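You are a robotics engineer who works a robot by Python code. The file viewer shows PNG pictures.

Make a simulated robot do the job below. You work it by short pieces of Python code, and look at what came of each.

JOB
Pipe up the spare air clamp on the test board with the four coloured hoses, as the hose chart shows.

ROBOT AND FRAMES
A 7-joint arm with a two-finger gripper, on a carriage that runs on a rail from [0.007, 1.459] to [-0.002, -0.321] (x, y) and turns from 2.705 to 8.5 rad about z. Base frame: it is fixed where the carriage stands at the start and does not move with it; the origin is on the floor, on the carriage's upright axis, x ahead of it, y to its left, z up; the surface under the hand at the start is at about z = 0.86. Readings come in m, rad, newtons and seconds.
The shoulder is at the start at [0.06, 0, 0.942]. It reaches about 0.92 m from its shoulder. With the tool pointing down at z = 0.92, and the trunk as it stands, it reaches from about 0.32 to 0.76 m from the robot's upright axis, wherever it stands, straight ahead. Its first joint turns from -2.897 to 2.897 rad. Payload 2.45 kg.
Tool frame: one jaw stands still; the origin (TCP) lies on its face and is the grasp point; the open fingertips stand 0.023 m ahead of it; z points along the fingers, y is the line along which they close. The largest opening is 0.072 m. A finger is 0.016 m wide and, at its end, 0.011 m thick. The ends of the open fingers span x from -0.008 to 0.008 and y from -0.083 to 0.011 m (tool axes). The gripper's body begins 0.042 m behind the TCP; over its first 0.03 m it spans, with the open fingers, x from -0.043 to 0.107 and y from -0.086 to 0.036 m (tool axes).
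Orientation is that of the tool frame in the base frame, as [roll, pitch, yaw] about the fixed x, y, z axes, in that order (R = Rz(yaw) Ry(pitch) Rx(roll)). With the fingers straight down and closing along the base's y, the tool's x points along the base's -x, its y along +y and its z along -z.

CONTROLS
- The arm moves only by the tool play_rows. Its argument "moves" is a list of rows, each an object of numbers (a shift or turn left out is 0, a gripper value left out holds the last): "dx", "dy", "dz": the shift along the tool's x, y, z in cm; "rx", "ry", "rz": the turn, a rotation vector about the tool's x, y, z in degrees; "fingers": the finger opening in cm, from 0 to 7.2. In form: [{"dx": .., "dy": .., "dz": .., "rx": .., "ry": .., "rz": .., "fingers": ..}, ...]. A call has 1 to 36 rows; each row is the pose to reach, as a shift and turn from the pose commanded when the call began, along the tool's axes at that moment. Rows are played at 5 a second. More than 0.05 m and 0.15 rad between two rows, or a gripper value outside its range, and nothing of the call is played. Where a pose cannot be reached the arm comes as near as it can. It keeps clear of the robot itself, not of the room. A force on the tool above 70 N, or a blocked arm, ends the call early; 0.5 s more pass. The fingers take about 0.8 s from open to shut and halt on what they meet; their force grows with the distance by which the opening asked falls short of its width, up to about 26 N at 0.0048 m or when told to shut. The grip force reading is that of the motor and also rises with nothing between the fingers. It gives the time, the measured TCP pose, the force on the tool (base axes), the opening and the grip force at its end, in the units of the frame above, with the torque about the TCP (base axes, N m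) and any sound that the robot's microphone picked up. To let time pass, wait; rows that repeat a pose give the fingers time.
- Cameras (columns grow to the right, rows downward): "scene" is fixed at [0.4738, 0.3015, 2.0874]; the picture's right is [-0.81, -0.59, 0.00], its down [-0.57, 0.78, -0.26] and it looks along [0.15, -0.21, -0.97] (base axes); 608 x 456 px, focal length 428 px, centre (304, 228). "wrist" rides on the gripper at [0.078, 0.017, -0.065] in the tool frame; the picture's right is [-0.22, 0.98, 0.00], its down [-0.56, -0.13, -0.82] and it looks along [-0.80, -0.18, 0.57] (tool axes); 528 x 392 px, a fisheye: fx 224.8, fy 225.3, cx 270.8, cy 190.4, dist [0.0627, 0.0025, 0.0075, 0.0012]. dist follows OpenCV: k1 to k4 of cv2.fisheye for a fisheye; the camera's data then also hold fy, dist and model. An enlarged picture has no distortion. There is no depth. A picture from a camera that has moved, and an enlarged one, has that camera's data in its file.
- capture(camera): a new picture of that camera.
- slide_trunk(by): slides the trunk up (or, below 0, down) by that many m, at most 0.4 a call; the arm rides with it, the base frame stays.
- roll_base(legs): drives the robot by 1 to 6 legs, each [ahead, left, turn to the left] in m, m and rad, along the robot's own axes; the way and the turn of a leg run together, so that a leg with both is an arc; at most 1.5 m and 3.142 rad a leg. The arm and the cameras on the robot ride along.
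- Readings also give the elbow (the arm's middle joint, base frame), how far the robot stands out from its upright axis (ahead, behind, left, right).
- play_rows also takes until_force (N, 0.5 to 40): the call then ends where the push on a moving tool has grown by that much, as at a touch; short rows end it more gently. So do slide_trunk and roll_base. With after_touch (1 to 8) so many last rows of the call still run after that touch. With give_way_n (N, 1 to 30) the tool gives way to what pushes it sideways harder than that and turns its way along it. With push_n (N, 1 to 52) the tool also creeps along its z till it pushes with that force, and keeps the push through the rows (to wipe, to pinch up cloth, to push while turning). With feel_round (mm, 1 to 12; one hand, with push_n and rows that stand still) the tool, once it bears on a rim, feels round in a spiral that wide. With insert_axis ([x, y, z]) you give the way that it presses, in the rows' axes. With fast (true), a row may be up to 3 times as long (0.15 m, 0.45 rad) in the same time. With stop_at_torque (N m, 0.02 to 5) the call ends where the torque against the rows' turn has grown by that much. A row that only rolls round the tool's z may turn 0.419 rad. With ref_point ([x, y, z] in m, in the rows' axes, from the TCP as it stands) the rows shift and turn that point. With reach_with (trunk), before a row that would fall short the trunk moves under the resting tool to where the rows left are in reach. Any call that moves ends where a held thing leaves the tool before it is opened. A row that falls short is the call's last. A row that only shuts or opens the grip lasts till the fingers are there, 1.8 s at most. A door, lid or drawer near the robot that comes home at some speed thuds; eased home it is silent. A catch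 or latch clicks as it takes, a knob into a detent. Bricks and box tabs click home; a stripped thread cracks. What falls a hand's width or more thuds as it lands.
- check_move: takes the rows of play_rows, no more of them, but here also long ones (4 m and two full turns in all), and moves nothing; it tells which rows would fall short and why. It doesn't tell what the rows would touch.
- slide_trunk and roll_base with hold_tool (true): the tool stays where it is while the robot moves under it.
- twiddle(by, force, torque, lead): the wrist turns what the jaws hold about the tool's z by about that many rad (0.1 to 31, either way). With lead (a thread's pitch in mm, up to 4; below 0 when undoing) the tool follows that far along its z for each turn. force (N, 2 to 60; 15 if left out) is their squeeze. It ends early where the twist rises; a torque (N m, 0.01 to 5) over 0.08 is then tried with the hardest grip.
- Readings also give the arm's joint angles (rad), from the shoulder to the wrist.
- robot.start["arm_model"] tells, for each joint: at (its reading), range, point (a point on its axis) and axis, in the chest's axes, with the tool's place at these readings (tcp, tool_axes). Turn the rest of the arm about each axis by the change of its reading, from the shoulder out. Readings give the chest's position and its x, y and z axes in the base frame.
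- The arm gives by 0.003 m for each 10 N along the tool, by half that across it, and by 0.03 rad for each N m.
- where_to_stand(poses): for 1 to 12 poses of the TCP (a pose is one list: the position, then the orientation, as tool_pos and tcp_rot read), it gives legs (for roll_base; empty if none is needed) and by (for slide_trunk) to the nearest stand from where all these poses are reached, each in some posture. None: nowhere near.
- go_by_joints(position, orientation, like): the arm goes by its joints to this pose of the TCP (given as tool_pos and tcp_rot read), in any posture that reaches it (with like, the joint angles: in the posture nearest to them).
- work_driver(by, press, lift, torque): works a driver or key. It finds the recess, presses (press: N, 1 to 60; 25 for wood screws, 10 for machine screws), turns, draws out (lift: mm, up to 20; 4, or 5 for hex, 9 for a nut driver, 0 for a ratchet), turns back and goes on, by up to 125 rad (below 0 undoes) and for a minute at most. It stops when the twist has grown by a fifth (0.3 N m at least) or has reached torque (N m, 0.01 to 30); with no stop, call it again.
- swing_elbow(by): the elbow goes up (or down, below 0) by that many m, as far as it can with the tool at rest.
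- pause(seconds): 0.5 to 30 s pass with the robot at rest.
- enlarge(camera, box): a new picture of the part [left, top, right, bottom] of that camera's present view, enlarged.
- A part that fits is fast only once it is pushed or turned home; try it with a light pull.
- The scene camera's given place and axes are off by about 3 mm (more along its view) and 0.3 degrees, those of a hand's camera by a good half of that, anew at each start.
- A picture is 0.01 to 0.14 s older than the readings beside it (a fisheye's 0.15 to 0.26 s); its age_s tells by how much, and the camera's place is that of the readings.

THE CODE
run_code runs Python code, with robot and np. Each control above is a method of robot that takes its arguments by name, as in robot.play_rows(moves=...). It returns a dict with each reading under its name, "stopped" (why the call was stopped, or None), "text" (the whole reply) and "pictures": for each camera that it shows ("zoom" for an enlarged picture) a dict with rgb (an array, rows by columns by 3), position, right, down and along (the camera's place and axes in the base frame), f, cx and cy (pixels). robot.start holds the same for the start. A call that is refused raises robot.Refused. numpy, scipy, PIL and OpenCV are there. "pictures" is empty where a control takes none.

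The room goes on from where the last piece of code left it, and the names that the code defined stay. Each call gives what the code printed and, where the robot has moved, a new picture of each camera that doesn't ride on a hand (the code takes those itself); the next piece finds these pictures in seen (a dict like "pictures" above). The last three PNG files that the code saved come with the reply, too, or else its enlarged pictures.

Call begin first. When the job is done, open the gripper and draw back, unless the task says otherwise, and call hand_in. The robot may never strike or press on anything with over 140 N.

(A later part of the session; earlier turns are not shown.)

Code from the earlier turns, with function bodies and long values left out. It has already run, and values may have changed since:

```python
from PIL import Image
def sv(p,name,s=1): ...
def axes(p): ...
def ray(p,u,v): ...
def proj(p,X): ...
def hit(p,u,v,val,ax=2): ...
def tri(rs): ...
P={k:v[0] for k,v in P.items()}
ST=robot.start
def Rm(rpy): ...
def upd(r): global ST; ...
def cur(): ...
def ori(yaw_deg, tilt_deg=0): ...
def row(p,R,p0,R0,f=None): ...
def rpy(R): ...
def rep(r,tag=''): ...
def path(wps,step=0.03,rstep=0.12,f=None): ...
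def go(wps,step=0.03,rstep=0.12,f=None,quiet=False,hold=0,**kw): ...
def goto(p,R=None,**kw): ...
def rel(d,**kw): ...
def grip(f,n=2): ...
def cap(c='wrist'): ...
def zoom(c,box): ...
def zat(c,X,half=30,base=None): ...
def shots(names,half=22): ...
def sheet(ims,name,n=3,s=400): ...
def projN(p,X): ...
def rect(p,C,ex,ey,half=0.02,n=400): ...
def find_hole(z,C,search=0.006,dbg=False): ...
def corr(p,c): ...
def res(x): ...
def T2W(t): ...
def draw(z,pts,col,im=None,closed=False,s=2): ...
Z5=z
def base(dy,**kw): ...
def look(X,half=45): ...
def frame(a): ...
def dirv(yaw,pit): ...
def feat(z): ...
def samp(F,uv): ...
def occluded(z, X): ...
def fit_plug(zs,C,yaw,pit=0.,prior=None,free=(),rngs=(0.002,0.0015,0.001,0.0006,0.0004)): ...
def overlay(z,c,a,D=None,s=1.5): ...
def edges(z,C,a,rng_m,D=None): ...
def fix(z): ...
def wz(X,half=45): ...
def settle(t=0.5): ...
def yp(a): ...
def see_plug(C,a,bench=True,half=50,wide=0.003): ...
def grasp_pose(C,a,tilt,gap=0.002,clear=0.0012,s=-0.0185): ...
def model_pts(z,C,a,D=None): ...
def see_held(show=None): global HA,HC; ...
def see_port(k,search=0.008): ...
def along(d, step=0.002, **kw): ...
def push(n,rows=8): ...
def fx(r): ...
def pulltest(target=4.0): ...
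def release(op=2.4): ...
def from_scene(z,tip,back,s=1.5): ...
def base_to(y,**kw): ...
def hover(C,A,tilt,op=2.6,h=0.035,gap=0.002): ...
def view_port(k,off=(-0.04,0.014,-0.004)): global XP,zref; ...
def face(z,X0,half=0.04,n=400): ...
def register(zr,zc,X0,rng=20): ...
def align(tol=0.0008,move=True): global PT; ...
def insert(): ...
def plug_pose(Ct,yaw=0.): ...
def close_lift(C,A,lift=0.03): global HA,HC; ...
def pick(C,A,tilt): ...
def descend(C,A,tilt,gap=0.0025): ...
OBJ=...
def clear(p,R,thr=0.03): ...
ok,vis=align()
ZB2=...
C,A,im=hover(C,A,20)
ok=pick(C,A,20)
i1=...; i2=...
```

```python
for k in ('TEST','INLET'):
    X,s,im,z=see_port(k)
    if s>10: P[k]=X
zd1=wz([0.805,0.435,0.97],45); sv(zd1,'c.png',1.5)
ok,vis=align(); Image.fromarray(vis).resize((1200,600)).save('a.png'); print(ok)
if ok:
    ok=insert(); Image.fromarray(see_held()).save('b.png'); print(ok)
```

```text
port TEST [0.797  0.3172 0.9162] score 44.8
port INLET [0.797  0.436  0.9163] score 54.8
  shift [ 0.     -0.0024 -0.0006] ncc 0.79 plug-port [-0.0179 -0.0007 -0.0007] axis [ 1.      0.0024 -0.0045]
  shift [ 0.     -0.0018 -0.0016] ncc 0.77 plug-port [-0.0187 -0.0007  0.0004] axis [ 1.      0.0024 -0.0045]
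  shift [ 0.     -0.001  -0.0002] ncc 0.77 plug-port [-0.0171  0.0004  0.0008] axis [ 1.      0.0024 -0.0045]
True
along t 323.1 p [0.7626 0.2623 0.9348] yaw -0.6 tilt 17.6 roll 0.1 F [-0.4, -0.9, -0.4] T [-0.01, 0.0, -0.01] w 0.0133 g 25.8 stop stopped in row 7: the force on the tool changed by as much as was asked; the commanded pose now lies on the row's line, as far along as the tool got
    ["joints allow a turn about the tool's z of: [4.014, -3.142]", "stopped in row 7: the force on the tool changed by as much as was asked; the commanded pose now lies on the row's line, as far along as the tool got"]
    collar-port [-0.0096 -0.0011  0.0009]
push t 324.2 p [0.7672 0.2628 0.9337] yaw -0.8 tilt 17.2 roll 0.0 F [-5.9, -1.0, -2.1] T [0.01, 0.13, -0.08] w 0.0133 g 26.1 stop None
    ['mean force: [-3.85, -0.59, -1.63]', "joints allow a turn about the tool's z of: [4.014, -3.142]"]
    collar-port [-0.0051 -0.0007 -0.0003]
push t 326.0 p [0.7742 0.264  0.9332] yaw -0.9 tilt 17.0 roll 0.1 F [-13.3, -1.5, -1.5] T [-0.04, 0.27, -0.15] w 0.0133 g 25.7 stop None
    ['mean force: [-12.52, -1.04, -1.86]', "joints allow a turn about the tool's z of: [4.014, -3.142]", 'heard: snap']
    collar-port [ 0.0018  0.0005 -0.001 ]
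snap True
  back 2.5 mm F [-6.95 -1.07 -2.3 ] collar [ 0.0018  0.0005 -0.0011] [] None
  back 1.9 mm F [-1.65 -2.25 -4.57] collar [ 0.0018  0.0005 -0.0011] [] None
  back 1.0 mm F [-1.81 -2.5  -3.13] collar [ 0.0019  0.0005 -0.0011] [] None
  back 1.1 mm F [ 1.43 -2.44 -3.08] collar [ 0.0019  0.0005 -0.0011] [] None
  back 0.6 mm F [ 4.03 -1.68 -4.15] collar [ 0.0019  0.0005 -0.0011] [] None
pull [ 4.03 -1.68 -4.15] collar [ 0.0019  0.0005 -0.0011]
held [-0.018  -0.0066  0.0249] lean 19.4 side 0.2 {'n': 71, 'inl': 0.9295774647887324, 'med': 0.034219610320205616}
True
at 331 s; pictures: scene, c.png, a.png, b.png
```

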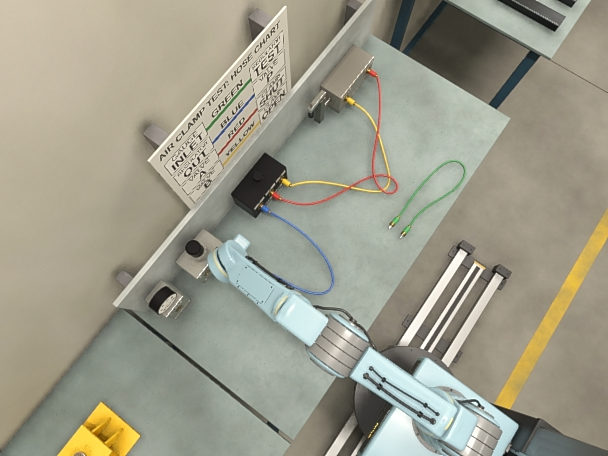

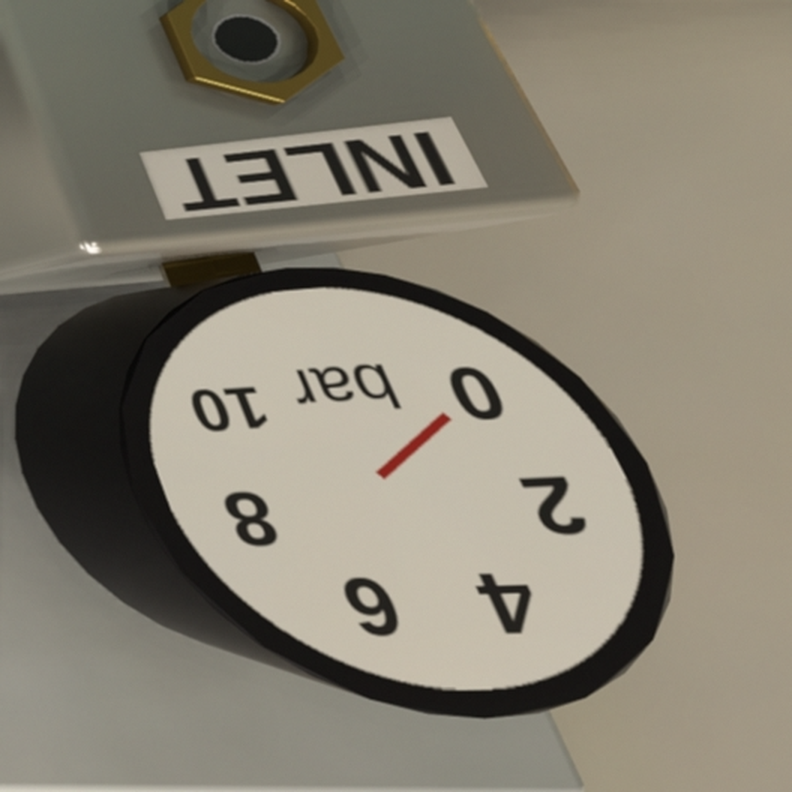

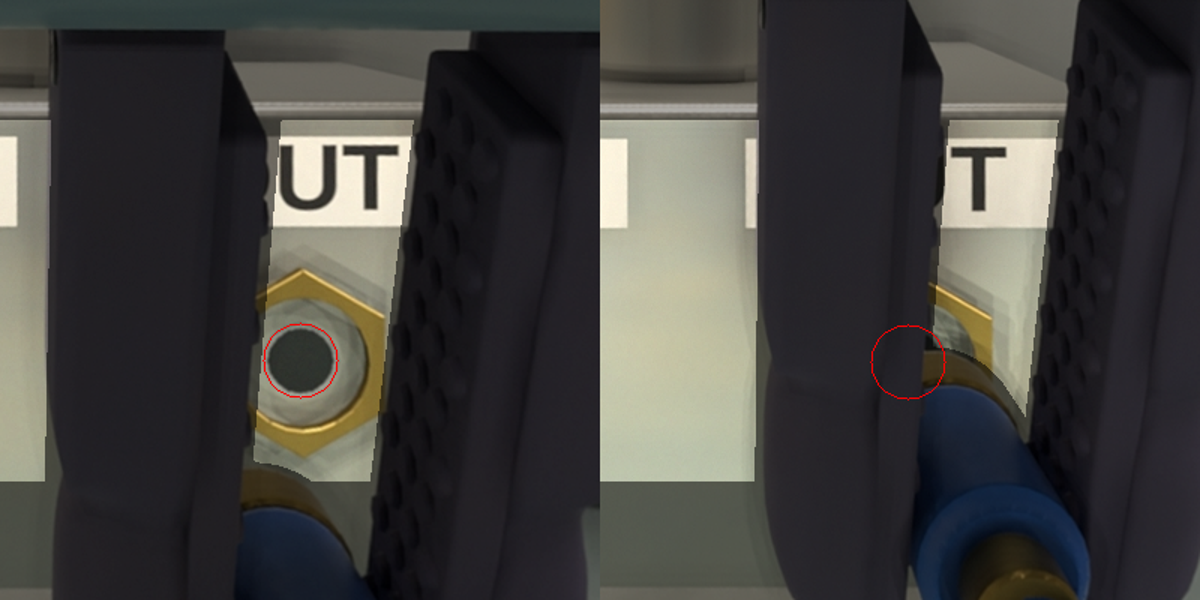

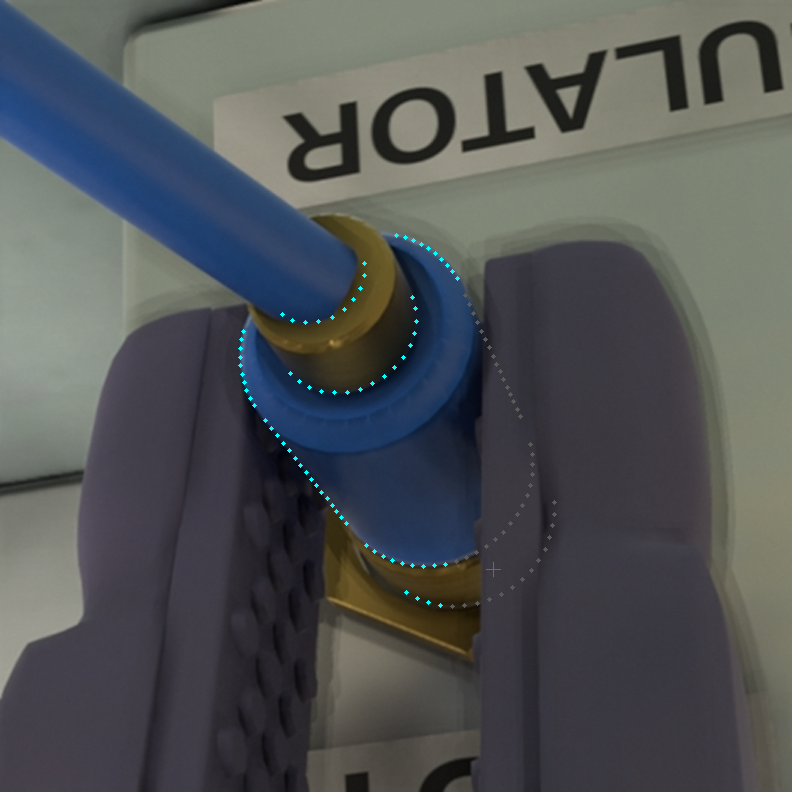

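```python
release(2.2)
settle(); z=wz(P['OUT']+[-0.02,0.02,0],80); sv(z,'a.png',1.2)
print('dial centre',hit(zd1,381/1.5,475/1.5,0.436,1),'port',hit(zd1,246/1.5,39/1.5,0.436,1))
print(tri([ray(zd1,381/1.5,475/1.5),ray(Z5,432/1.5,332/1.5)]))
zd2=wz([0.805,0.435,0.97],60); sv(zd2,'b.png',1.5)
ZG=zoom('scene',[370,150,480,250]); sv(ZG,'c.png',1.5)
```

```text
grip t 332.0 p [0.7746 0.2636 0.9344] yaw -0.5 tilt 17.6 roll -0.0 F [-0.4, 0.6, -0.1] T [-0.01, 0.0, -0.02] w 0.0216 g 0.1 stop None
    ['mean force: [0.55, -0.68, -0.89]', "joints allow a turn about the tool's z of: [4.014, -3.142]"]
 t 333.9 p [0.7527 0.2669 0.998 ] yaw -0.5 tilt 17.6 roll -0.1 F [0.9, -0.4, -0.1] T [0.0, 0.04, 0.0] w 0.0216 g 0.1 stop None
    ["joints allow a turn about the tool's z of: [4.189, -3.142]"]
dial centre [0.8069 0.436  0.9883] port [0.7969 0.436  0.9163]
(array([0.8062, 0.4328, 0.9883]), [0.0021033614021886103, 0.0021033614021887578])
at 334 s; pictures: scene, a.png, b.png, c.png
```

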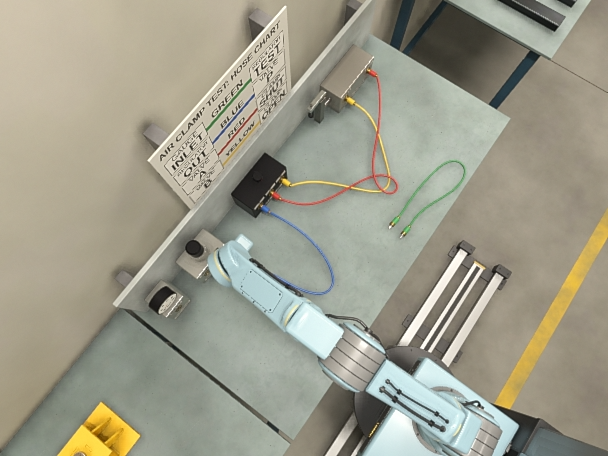

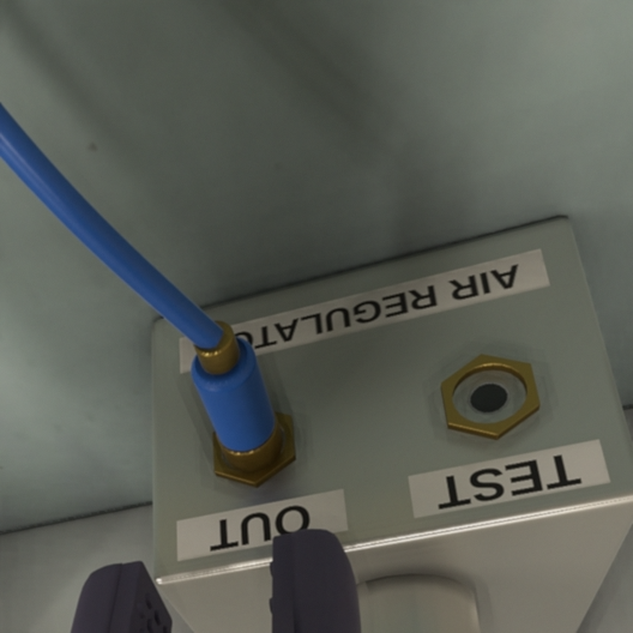

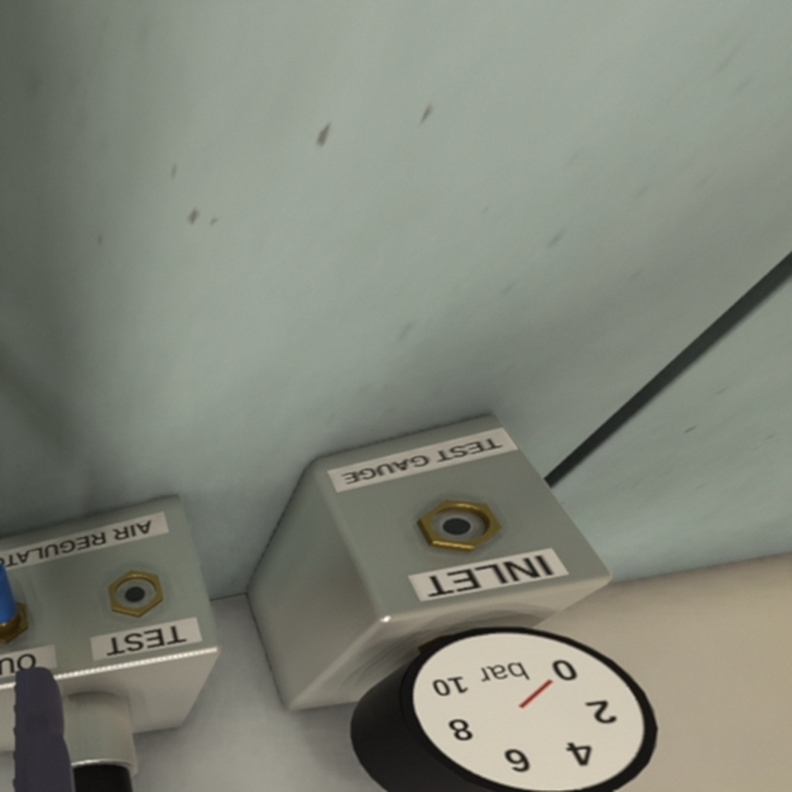

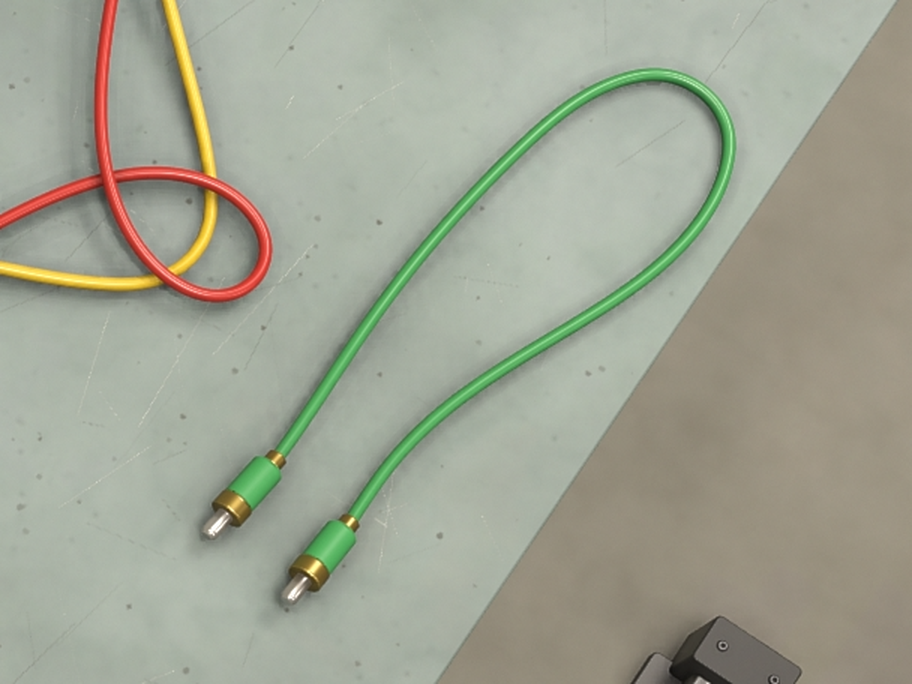

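```python
OBJ['dial']=([0.806,0.398,0.952],[0.845,0.473,1.025])
C,A=from_scene(ZG,(206,537),(281,454))
goto([0.62,0.27,1.04],ori(30,20),quiet=True); base_to(-0.15)
C,A,im=hover(C,A,21); Image.fromarray(im).save('b.png'); print(ST['joint angles']); sv(cap(),'c.png',1.5)
```

```text
scene plug [ 0.4627 -0.1129  0.8685] yaw 83.4 len 0.0507
base t 338.6 p [ 0.617  -0.1445  1.0408] yaw 30.2 tilt 20.1 roll 0.1 F [0.4, -0.2, -0.2] T [-0.01, 0.0, -0.01] w 0.0216 g 0.0 stop None
  base at [-0.0025, -0.1639, -0.017]
 t 341.5 p [ 0.4511 -0.1367  0.9201] yaw 83.3 tilt 20.9 roll -0.2 F [-0.4, -0.2, 0.3] T [0.02, 0.02, -0.04] w 0.0257 g 0.0 stop None
    ["joints allow a turn about the tool's z of: [6.283, -2.269]"]
plug [ 0.4605 -0.1112  0.8678] yaw 83.1 pitch 0.5 | tool [-0.006  -0.0063  0.0586] [-0.9384 -0.0026  0.3455] {'n': 119, 'inl': 0.9747899159663865, 'med': 0.028007762476591487}
[0.55, 0.583, 0.579, 2.257, 0.056, 0.417, -1.775]
at 342 s; pictures: scene, b.png, c.png
```

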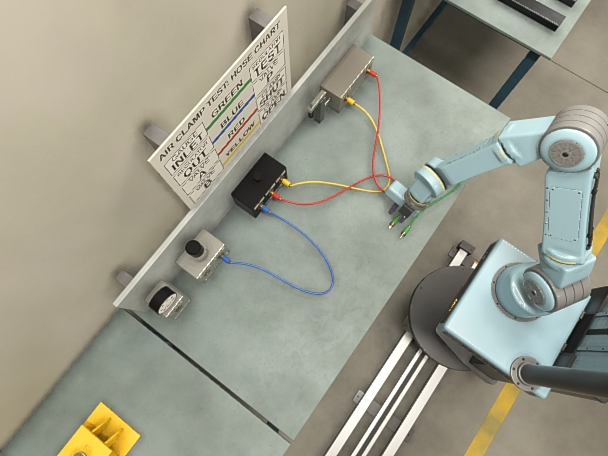

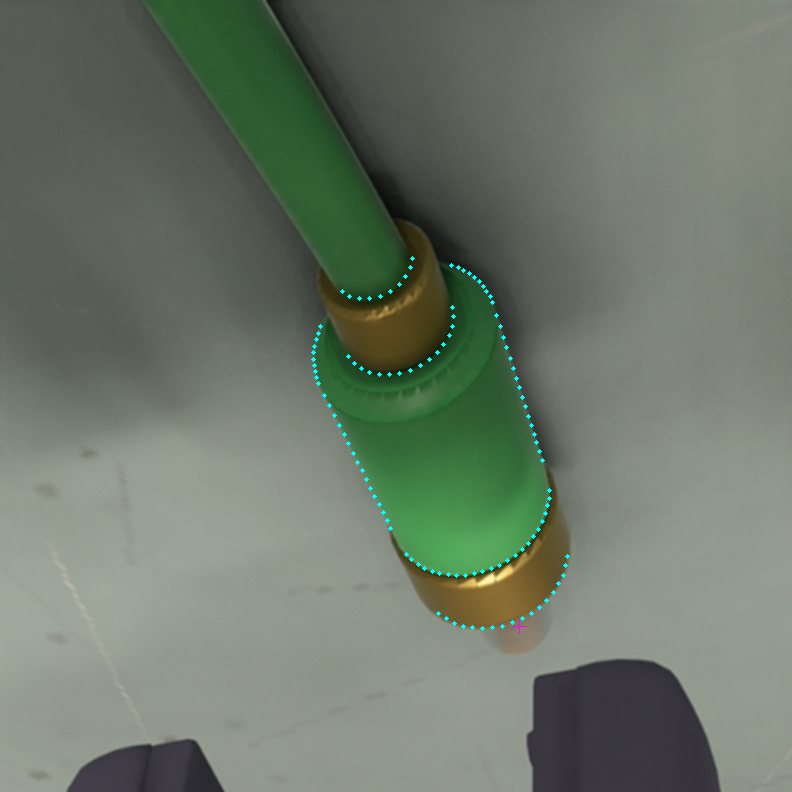

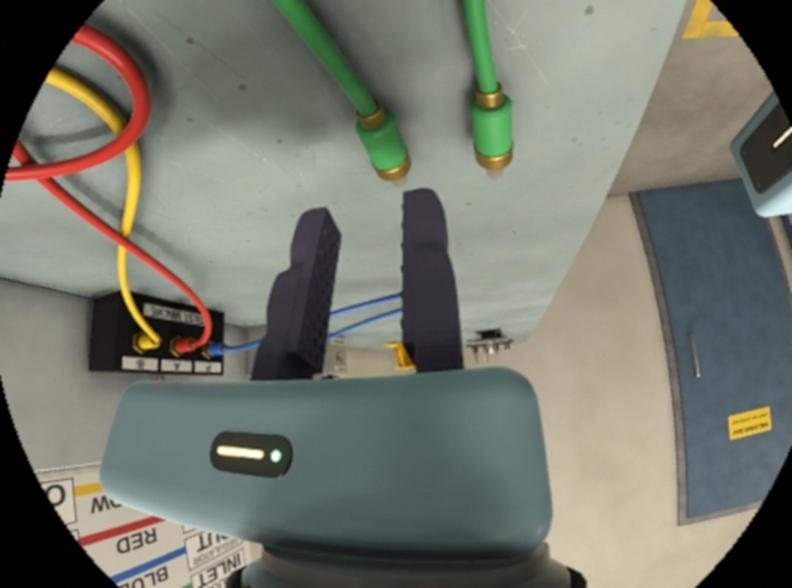

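```python
ok=pick(C,A,21)
if ok:
    go([([0.465,-0.10,0.98],ori(83,21)),([0.48,-0.03,1.10],ori(83,21))],step=0.015)
    sv(zoom('scene',[320,110,500,290]),'b.png',1.3); print(ST['joint angles'])
```

```text
plug [ 0.4612 -0.1109  0.8685] yaw 83.2 pitch 0.8 | tool [-0.0109 -0.0114  0.0417] [-0.9371 -0.0042  0.349 ] {'n': 114, 'inl': 0.956140350877193, 'med': 0.026206427213953356}
plug [ 0.4615 -0.1108  0.868 ] yaw 83.1 pitch 0.7 | tool [-0.0106 -0.0096  0.0427] [-0.9371  0.0032  0.3491] {'n': 106, 'inl': 0.9528301886792453, 'med': 0.024612790445043286}
 t 346.7 p [ 0.4478 -0.1372  0.8845] yaw 82.9 tilt 21.1 roll 0.1 F [0.2, -0.7, 0.3] T [0.01, 0.0, -0.01] w 0.0257 g 0.0 stop stopped in row 9: the force on the tool changed by as much as was asked; the commanded pose now lies on the row's line, as far along as the tool got
    ["joints allow a turn about the tool's z of: [6.283, -2.269]", "stopped in row 9: the force on the tool changed by as much as was asked; the commanded pose now lies on the row's line, as far along as the tool got"]
plug [ 0.4605 -0.1118  0.8683] yaw 83.4 pitch 1.1 | tool [-0.0191 -0.0095  0.0248] [-0.9399  0.0094  0.3413] {'n': 88, 'inl': 0.9090909090909091, 'med': 0.03482670924566521}
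tcp above bench by the plug fit 0.0241
along 0.0203 shift 0.0011
grip t 349.3 p [ 0.4513 -0.1341  0.8853] yaw 82.9 tilt 21.1 roll 0.1 F [0.1, 0.5, 0.8] T [-0.02, 0.01, 0.0] w 0.0179 g 0.0 stop None
    ['mean force: [0.02, -0.03, 0.05]', "joints allow a turn about the tool's z of: [6.283, -2.269]"]
grip t 350.3 p [ 0.4513 -0.1341  0.8852] yaw 82.9 tilt 21.1 roll 0.1 F [-0.7, 0.2, -0.6] T [-0.01, 0.05, 0.01] w 0.0137 g 26.1 stop None
    ['mean force: [-0.16, -0.02, 0.26]', "joints allow a turn about the tool's z of: [6.283, -2.269]"]
 t 351.5 p [ 0.4509 -0.1351  0.9139] yaw 82.9 tilt 21.1 roll 0.1 F [-0.2, -0.8, 0.2] T [0.01, 0.04, -0.01] w 0.0137 g 25.9 stop None
    ["joints allow a turn about the tool's z of: [6.283, -2.269]"]
held [-0.0173 -0.0065  0.0243] lean 20.1 side -0.6 {'n': 76, 'inl': 0.8552631578947368, 'med': 0.049744553356044385}
 t 355.6 p [ 0.4797 -0.0304  1.1035] yaw 83.2 tilt 20.9 roll -0.2 F [-0.6, -0.1, 0.1] T [0.04, 0.02, 0.0] w 0.0137 g 25.5 stop None
    ["joints allow a turn about the tool's z of: [4.887, -2.269]"]
[0.387, 0.283, 0.681, 1.957, -0.042, 0.976, -1.597]
at 356 s; pictures: scene, a.png, b.png
```

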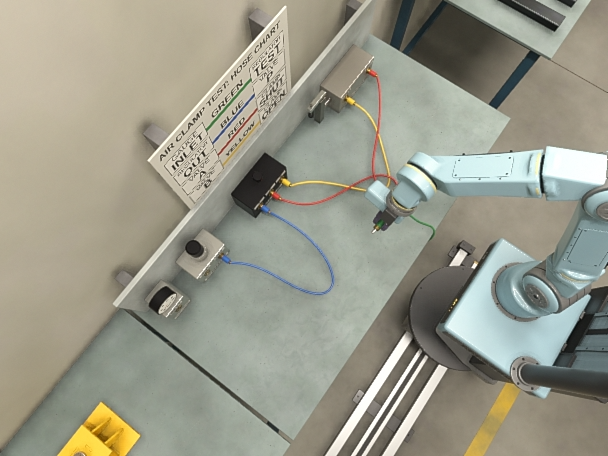

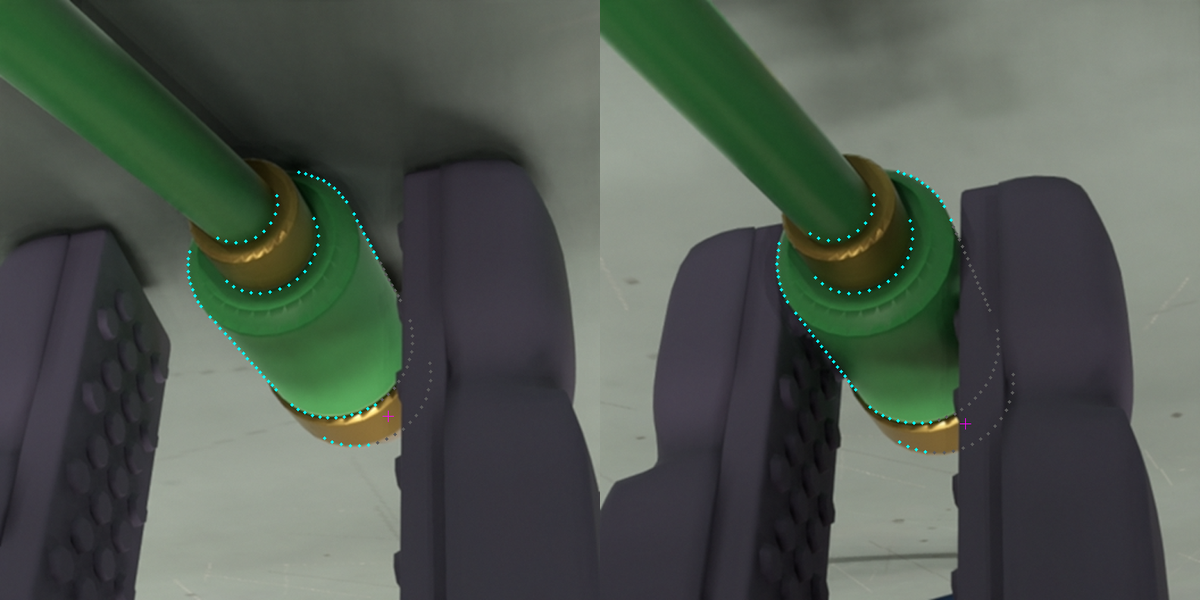

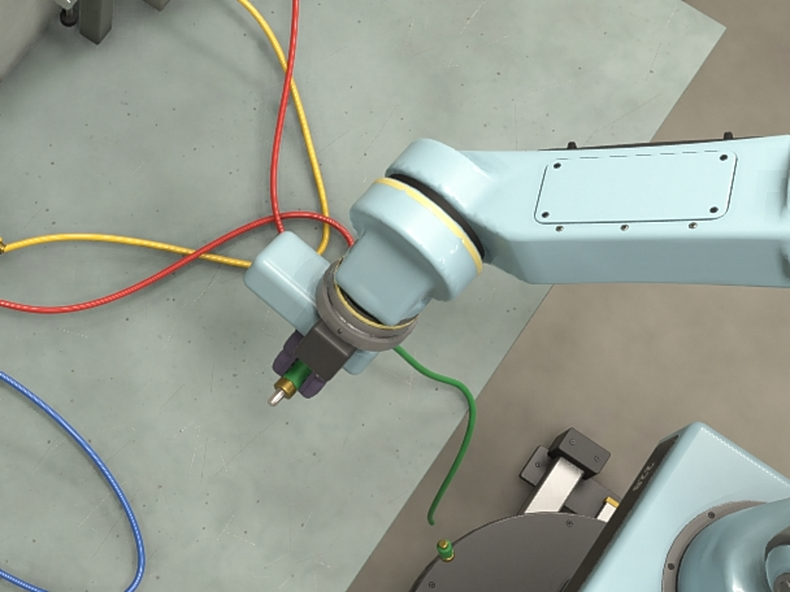

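```python
r=settle(2.0); rep(r)
z=zoom('scene',[385,195,465,275]); sv(z,'a.png',1.5); ZH=z
sv(cap(),'b.png',1.5)
```

```text
t 361.5 p [ 0.4796 -0.0307  1.1031] yaw 83.2 tilt 20.9 roll -0.2 F [0.0, -0.1, -0.9] T [0.01, 0.01, -0.03] w 0.0137 g 25.4 stop None
    ['mean force: [-0.42, 0.05, -0.73]']
at 363 s; pictures: scene, a.png, b.png
```

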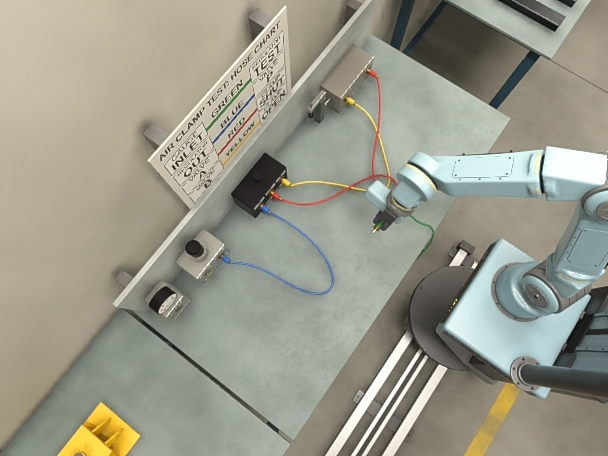

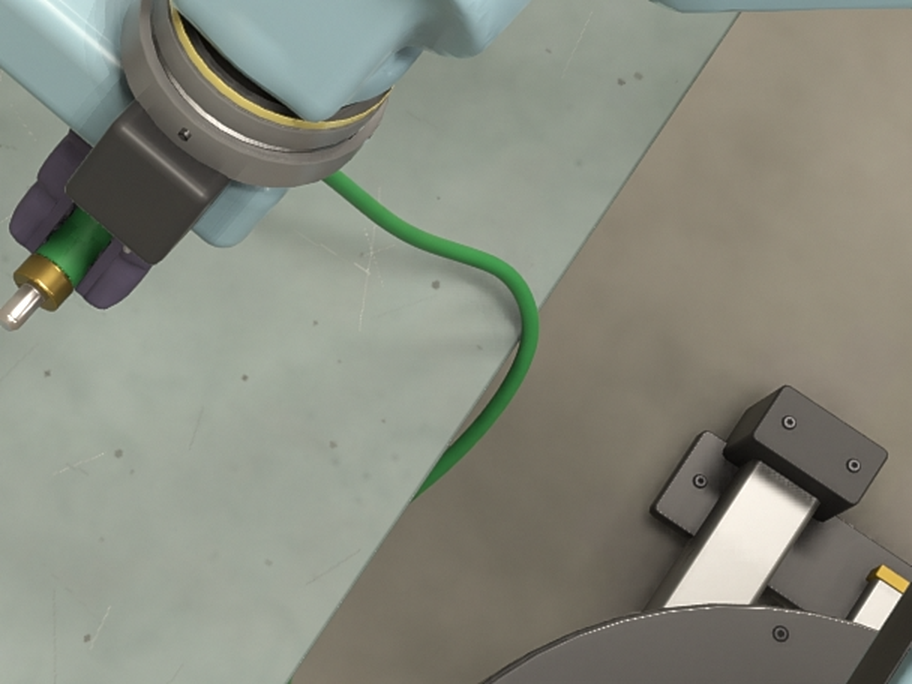

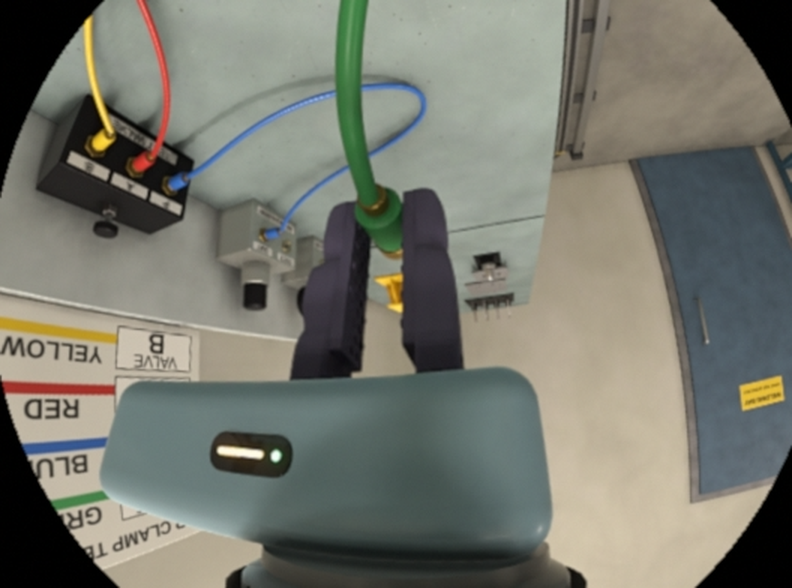

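```python
p0,R0=cur()
print(robot.check_move(moves=[row(np.array([0.43,-0.04,1.25]),ori(83,21),p0,R0),row(np.array([0.43,-0.04,1.42]),ori(83,21),p0,R0)])['text'])
r=go([([0.42,-0.04,1.18],ori(83,21)),([0.42,-0.04,1.30],ori(83,21))],step=0.008,until_force=4)
settle(1.0); rep(ST); print(ST['joint angles'])
sv(zoom('scene',[350,160,490,300]),'a.png',1.5); sv(cap(),'b.png',1.5)
```

```text
every row is in reach
 t 375.3 p [ 0.4196 -0.0378  1.2986] yaw 82.9 tilt 21.0 roll 0.2 F [0.9, -0.4, -1.1] T [0.06, -0.01, 0.02] w 0.0137 g 25.5 stop None
    ["joints allow a turn about the tool's z of: [4.887, -1.047]"]
 t 376.4 p [ 0.4197 -0.0378  1.2983] yaw 82.9 tilt 21.0 roll 0.2 F [0.1, -0.2, -0.9] T [0.05, -0.02, 0.0] w 0.0137 g 25.8 stop None
    ['mean force: [-0.09, 0.11, -0.73]']
[0.489, -0.017, 0.654, 1.644, -0.15, 1.703, -1.847]
at 376 s; pictures: scene, a.png, b.png
```

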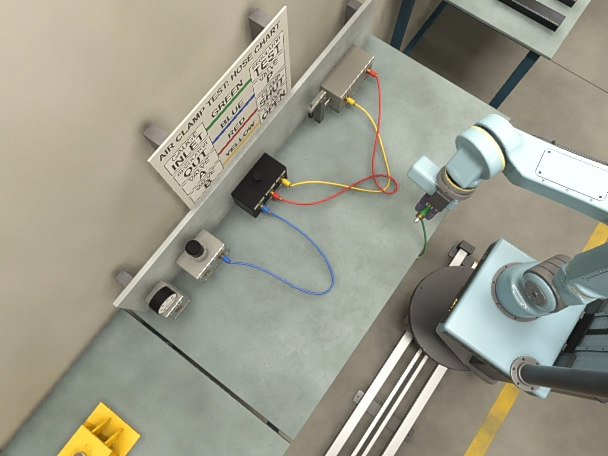

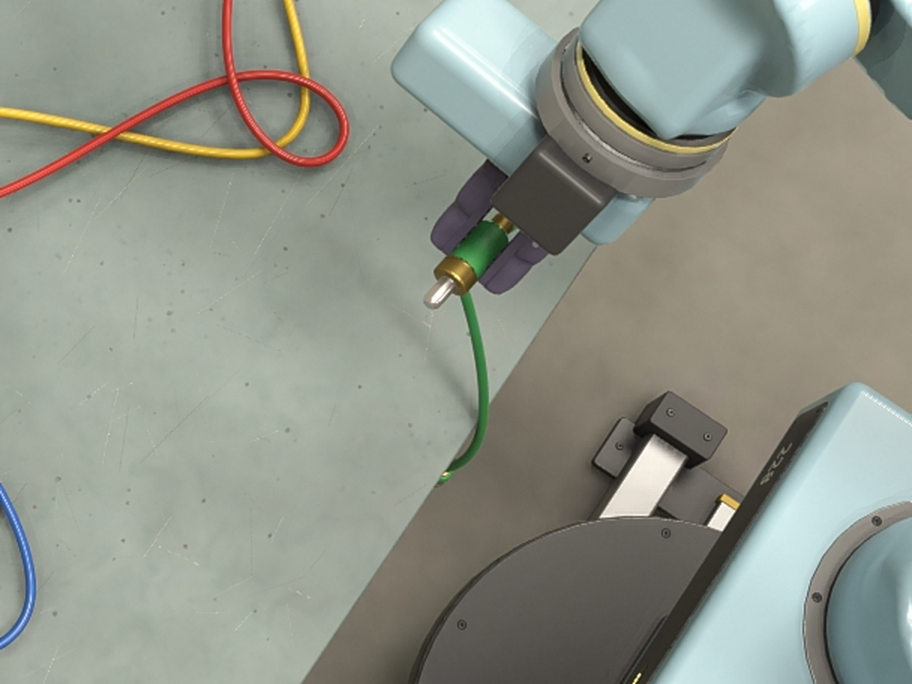

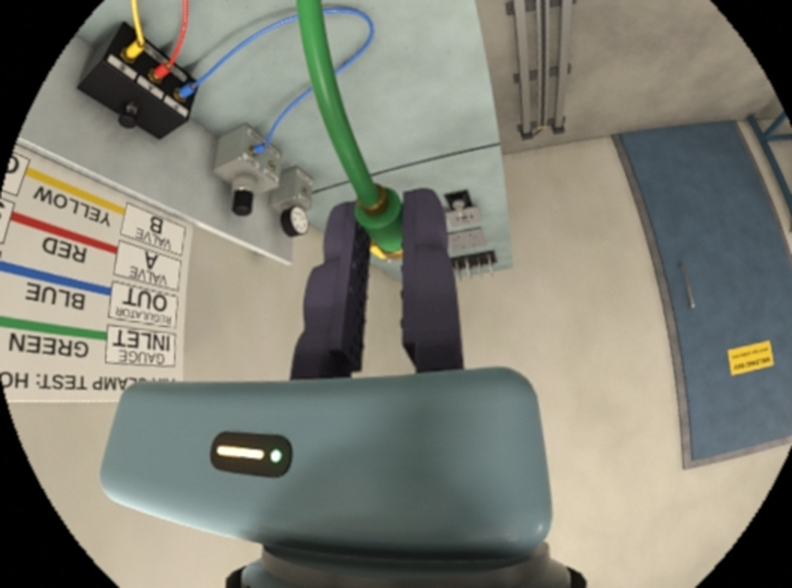

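```python
r=go([([0.41,-0.04,1.42],ori(83,21))],step=0.008,until_force=4)
print(ST['trunk travel left (down, up)'])
if not r['stopped']:
    r=upd(robot.slide_trunk(by=0.05,until_force=4)); rep(r)
settle(1.0); rep(ST); print(ST['joint angles'])
ZH=zoom('scene',[370,160,510,300]); sv(ZH,'a.png',1.5)
```

```text
t 381.8 p [ 0.41   -0.0406  1.4209] yaw 82.9 tilt 21.0 roll 0.2 F [0.6, -0.1, -1.4] T [0.05, 0.0, 0.01] w 0.0137 g 25.7 stop None
    ["joints allow a turn about the tool's z of: [4.887, -1.047]"]
[-0.525, 0.065]
 t 385.8 p [ 0.4103 -0.0407  1.4702] yaw 83.0 tilt 21.1 roll 0.2 F [-0.2, -0.2, -1.5] T [0.05, -0.01, 0.01] w 0.0137 g 26.0 stop None
 t 387.0 p [ 0.4104 -0.0406  1.4702] yaw 82.9 tilt 21.0 roll 0.2 F [0.5, -0.2, -1.3] T [0.04, -0.02, -0.01] w 0.0137 g 25.8 stop None
    ['mean force: [-0.13, 0.19, -0.59]']
[0.473, 0.052, 0.705, 1.192, -0.468, 2.217, -1.929]
at 387 s; pictures: scene, a.png
```

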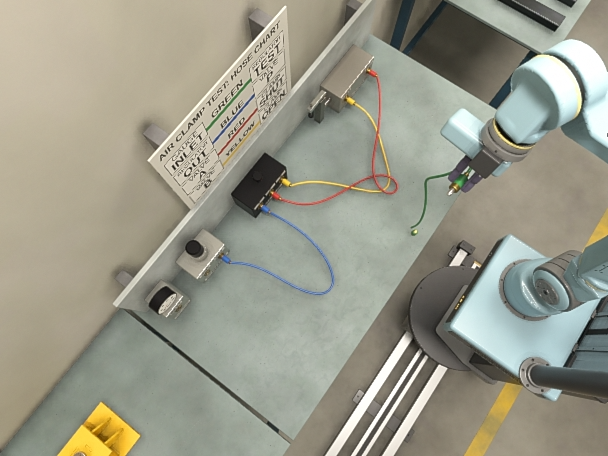

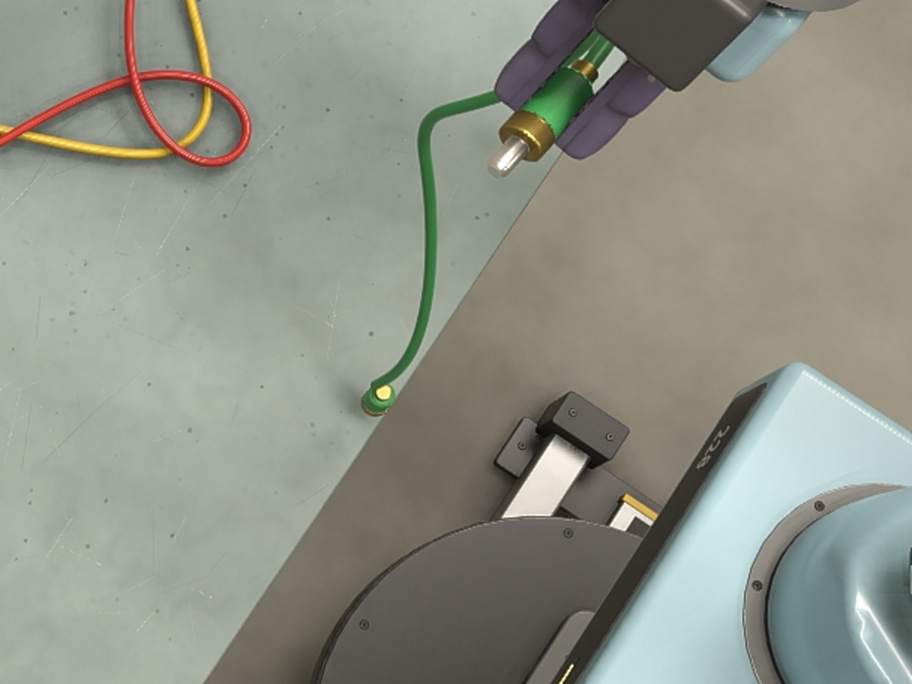

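```python
for zz in (0.9,0.95,1.0): print(hit(ZH,383/1.5,393/1.5,zz))
p0,R0=cur()
print(robot.check_move(moves=[row(np.array([0.47,-0.06,1.49]),ori(70,21),p0,R0),row(np.array([0.50,-0.08,1.49]),ori(45,21),p0,R0)])['text'])
go([([0.47,-0.06,1.49],ori(70,21))],step=0.008,rstep=0.04)
settle(1.0); print(ST['joint angles'])
ZH=zoom('scene',[340,150,480,290]); sv(ZH,'a.png',1.5)
```

```text
[ 0.3598 -0.1265  0.9   ]
[ 0.3646 -0.1085  0.95  ]
[ 0.3694 -0.0905  1.    ]
every row is in reach
 t 393.4 p [ 0.4707 -0.06    1.4906] yaw 70.2 tilt 21.5 roll -0.1 F [-1.9, -0.6, -0.4] T [0.04, -0.02, 0.0] w 0.0137 g 26.0 stop None
    ["joints allow a turn about the tool's z of: [4.887, -1.396]"]
[0.349, 0.23, 0.693, 0.923, -0.674, 2.276, -1.695]
at 395 s; pictures: scene, a.png
```

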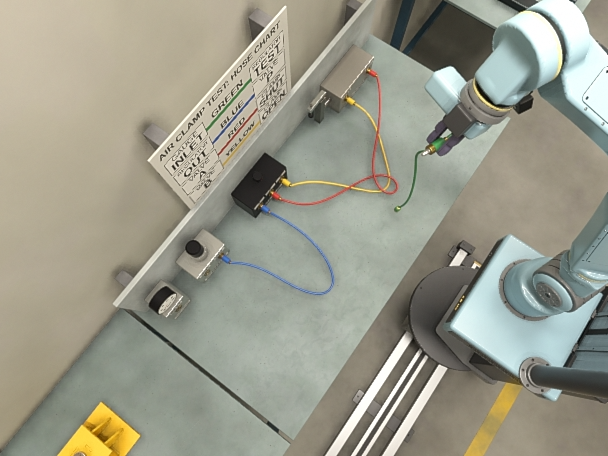

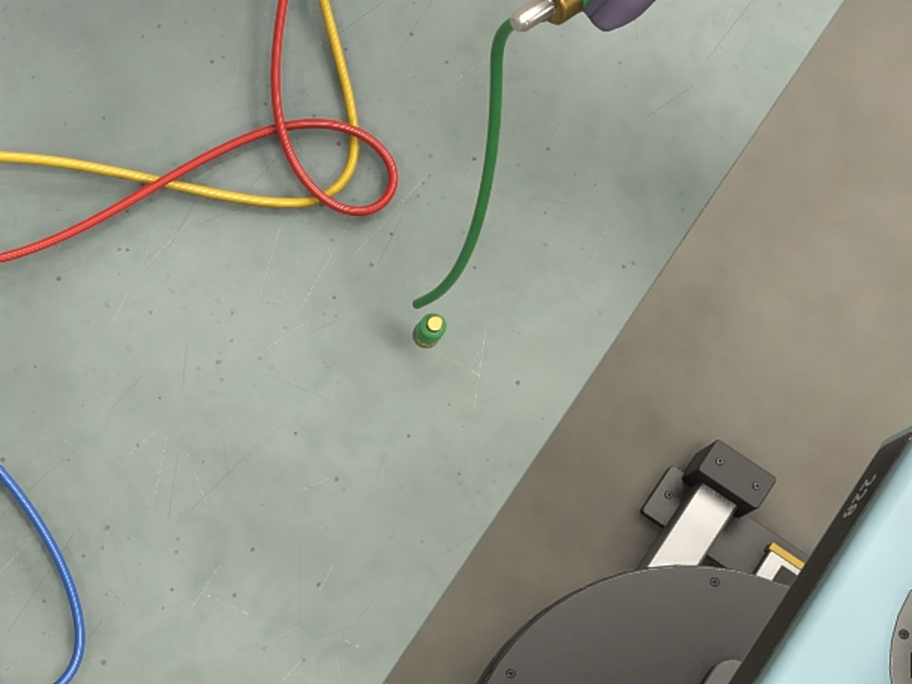

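```python
r=base(0.60,until_force=6)
settle(2.0); rep(ST)
p,R=cur(); print(hit(ZH,433/1.5,324/1.5,0.95))
ZH=zoom('scene',[200,290,360,450]); sv(ZH,'a.png',1.5)
```

```text
base t 410.9 p [0.4745 0.5343 1.4897] yaw 69.6 tilt 21.3 roll -0.0 F [0.6, -1.3, 0.5] T [0.04, 0.01, 0.02] w 0.0137 g 25.4 stop None
  base at [0.0011, 0.4365, -0.021]
 t 413.2 p [0.4745 0.5346 1.4897] yaw 69.6 tilt 21.3 roll -0.0 F [0.4, -0.4, -1.1] T [0.06, -0.02, 0.01] w 0.0137 g 26.0 stop None
    ['mean force: [0.12, -0.01, -1.02]']
[ 0.4452 -0.1345  0.95  ]
at 413 s; pictures: scene, a.png
```

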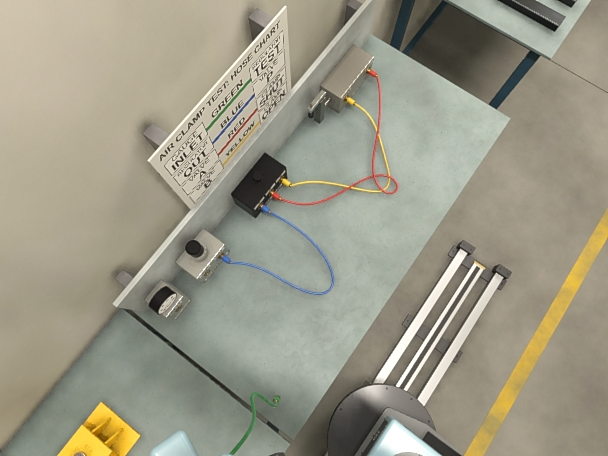

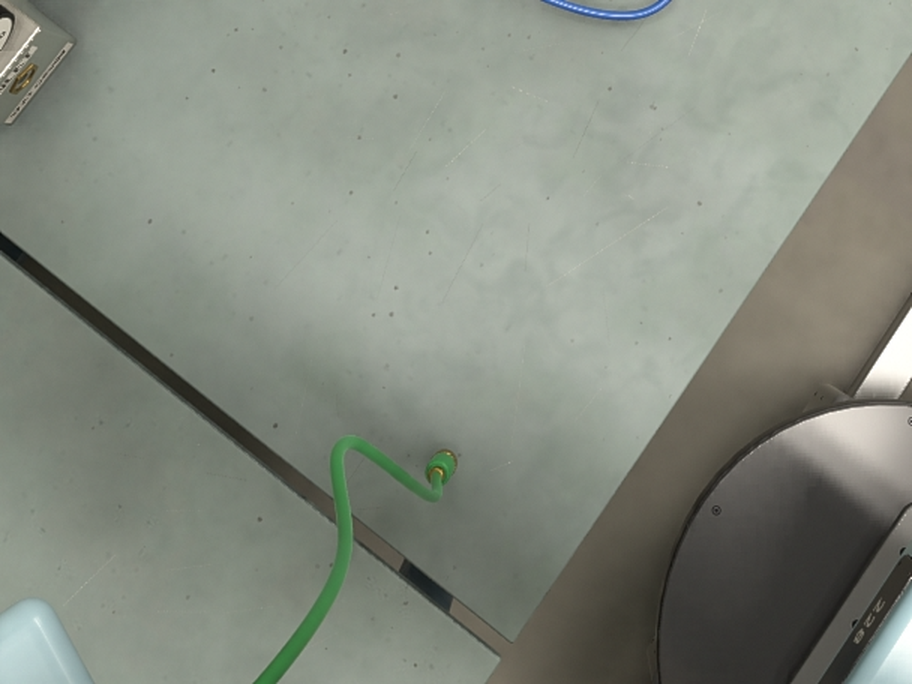

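```python
print(hit(ZH,437/1.5,474/1.5,0.955))
p0,R0=cur()
wps=[([0.55,0.52,1.455],ori(55,21)),([0.56,0.50,1.42],ori(50,21)),([0.57,0.45,1.36],ori(45,21))]
print(robot.check_move(moves=[row(np.array(p),R,p0,R0) for p,R in wps])['text'])
go(wps,step=0.008,rstep=0.04)
settle(1.0); print(ST['joint angles'])
ZH=zoom('scene',[170,270,350,450]); sv(ZH,'a.png',1.5)
```

```text
[0.4471 0.4572 0.955 ]
every row is in reach
 t 418.9 p [0.5685 0.4509 1.3617] yaw 45.0 tilt 21.0 roll 0.1 F [-0.5, -0.5, -0.9] T [0.0, 0.01, 0.01] w 0.0137 g 26.1 stop None
    ["joints allow a turn about the tool's z of: [4.363, -1.92]"]
[0.447, 0.293, 0.565, 1.253, -0.398, 1.632, -1.229]
at 421 s; pictures: scene, a.png
```

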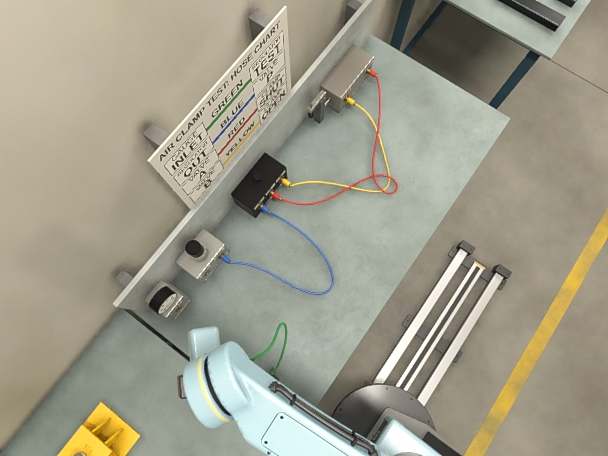

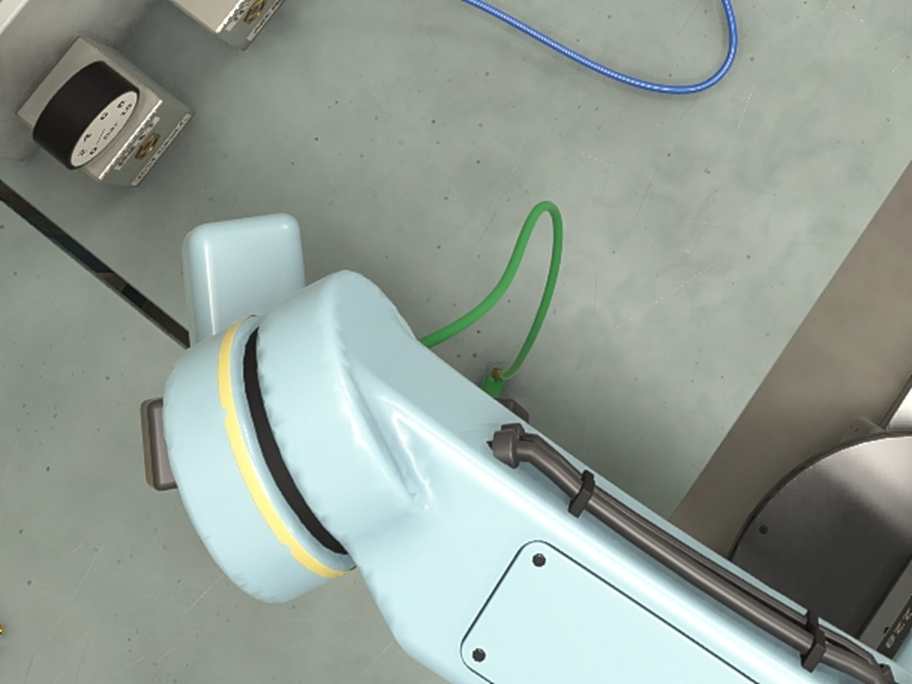

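```python
go([([0.62,0.38,1.22],ori(35,21)),([0.67,0.34,1.08],ori(20,21)),([0.71,0.335,0.99],ori(5,21))],step=0.012,rstep=0.05)
r=upd(robot.slide_trunk(by=-0.05,hold_tool=True)); rep(r)
base_to(0.30,hold_tool=True)
settle(1.0); print(ST['joint angles'])
ZH=zoom('scene',[170,240,370,440]); sv(ZH,'a.png',1.5)
```

```text
t 431.5 p [0.7132 0.3338 0.989 ] yaw 5.0 tilt 21.2 roll -0.0 F [0.5, 0.1, -0.6] T [0.01, -0.01, -0.03] w 0.0137 g 25.7 stop None
    ["joints allow a turn about the tool's z of: [4.538, -3.142]"]
 t 433.0 p [0.7118 0.3332 0.9897] yaw 5.2 tilt 21.3 roll -0.1 F [-0.4, 0.0, -0.5] T [0.0, 0.02, 0.01] w 0.0137 g 25.5 stop None
base t 436.6 p [0.7118 0.3337 0.9888] yaw 5.2 tilt 21.1 roll -0.1 F [0.5, 0.6, -0.6] T [0.0, -0.02, 0.02] w 0.0137 g 25.5 stop None
  base at [0.002, 0.3019, -0.027]
[-0.016, 0.737, 0.089, 1.463, -0.257, 0.668, -0.152]
at 438 s; pictures: scene, a.png
```

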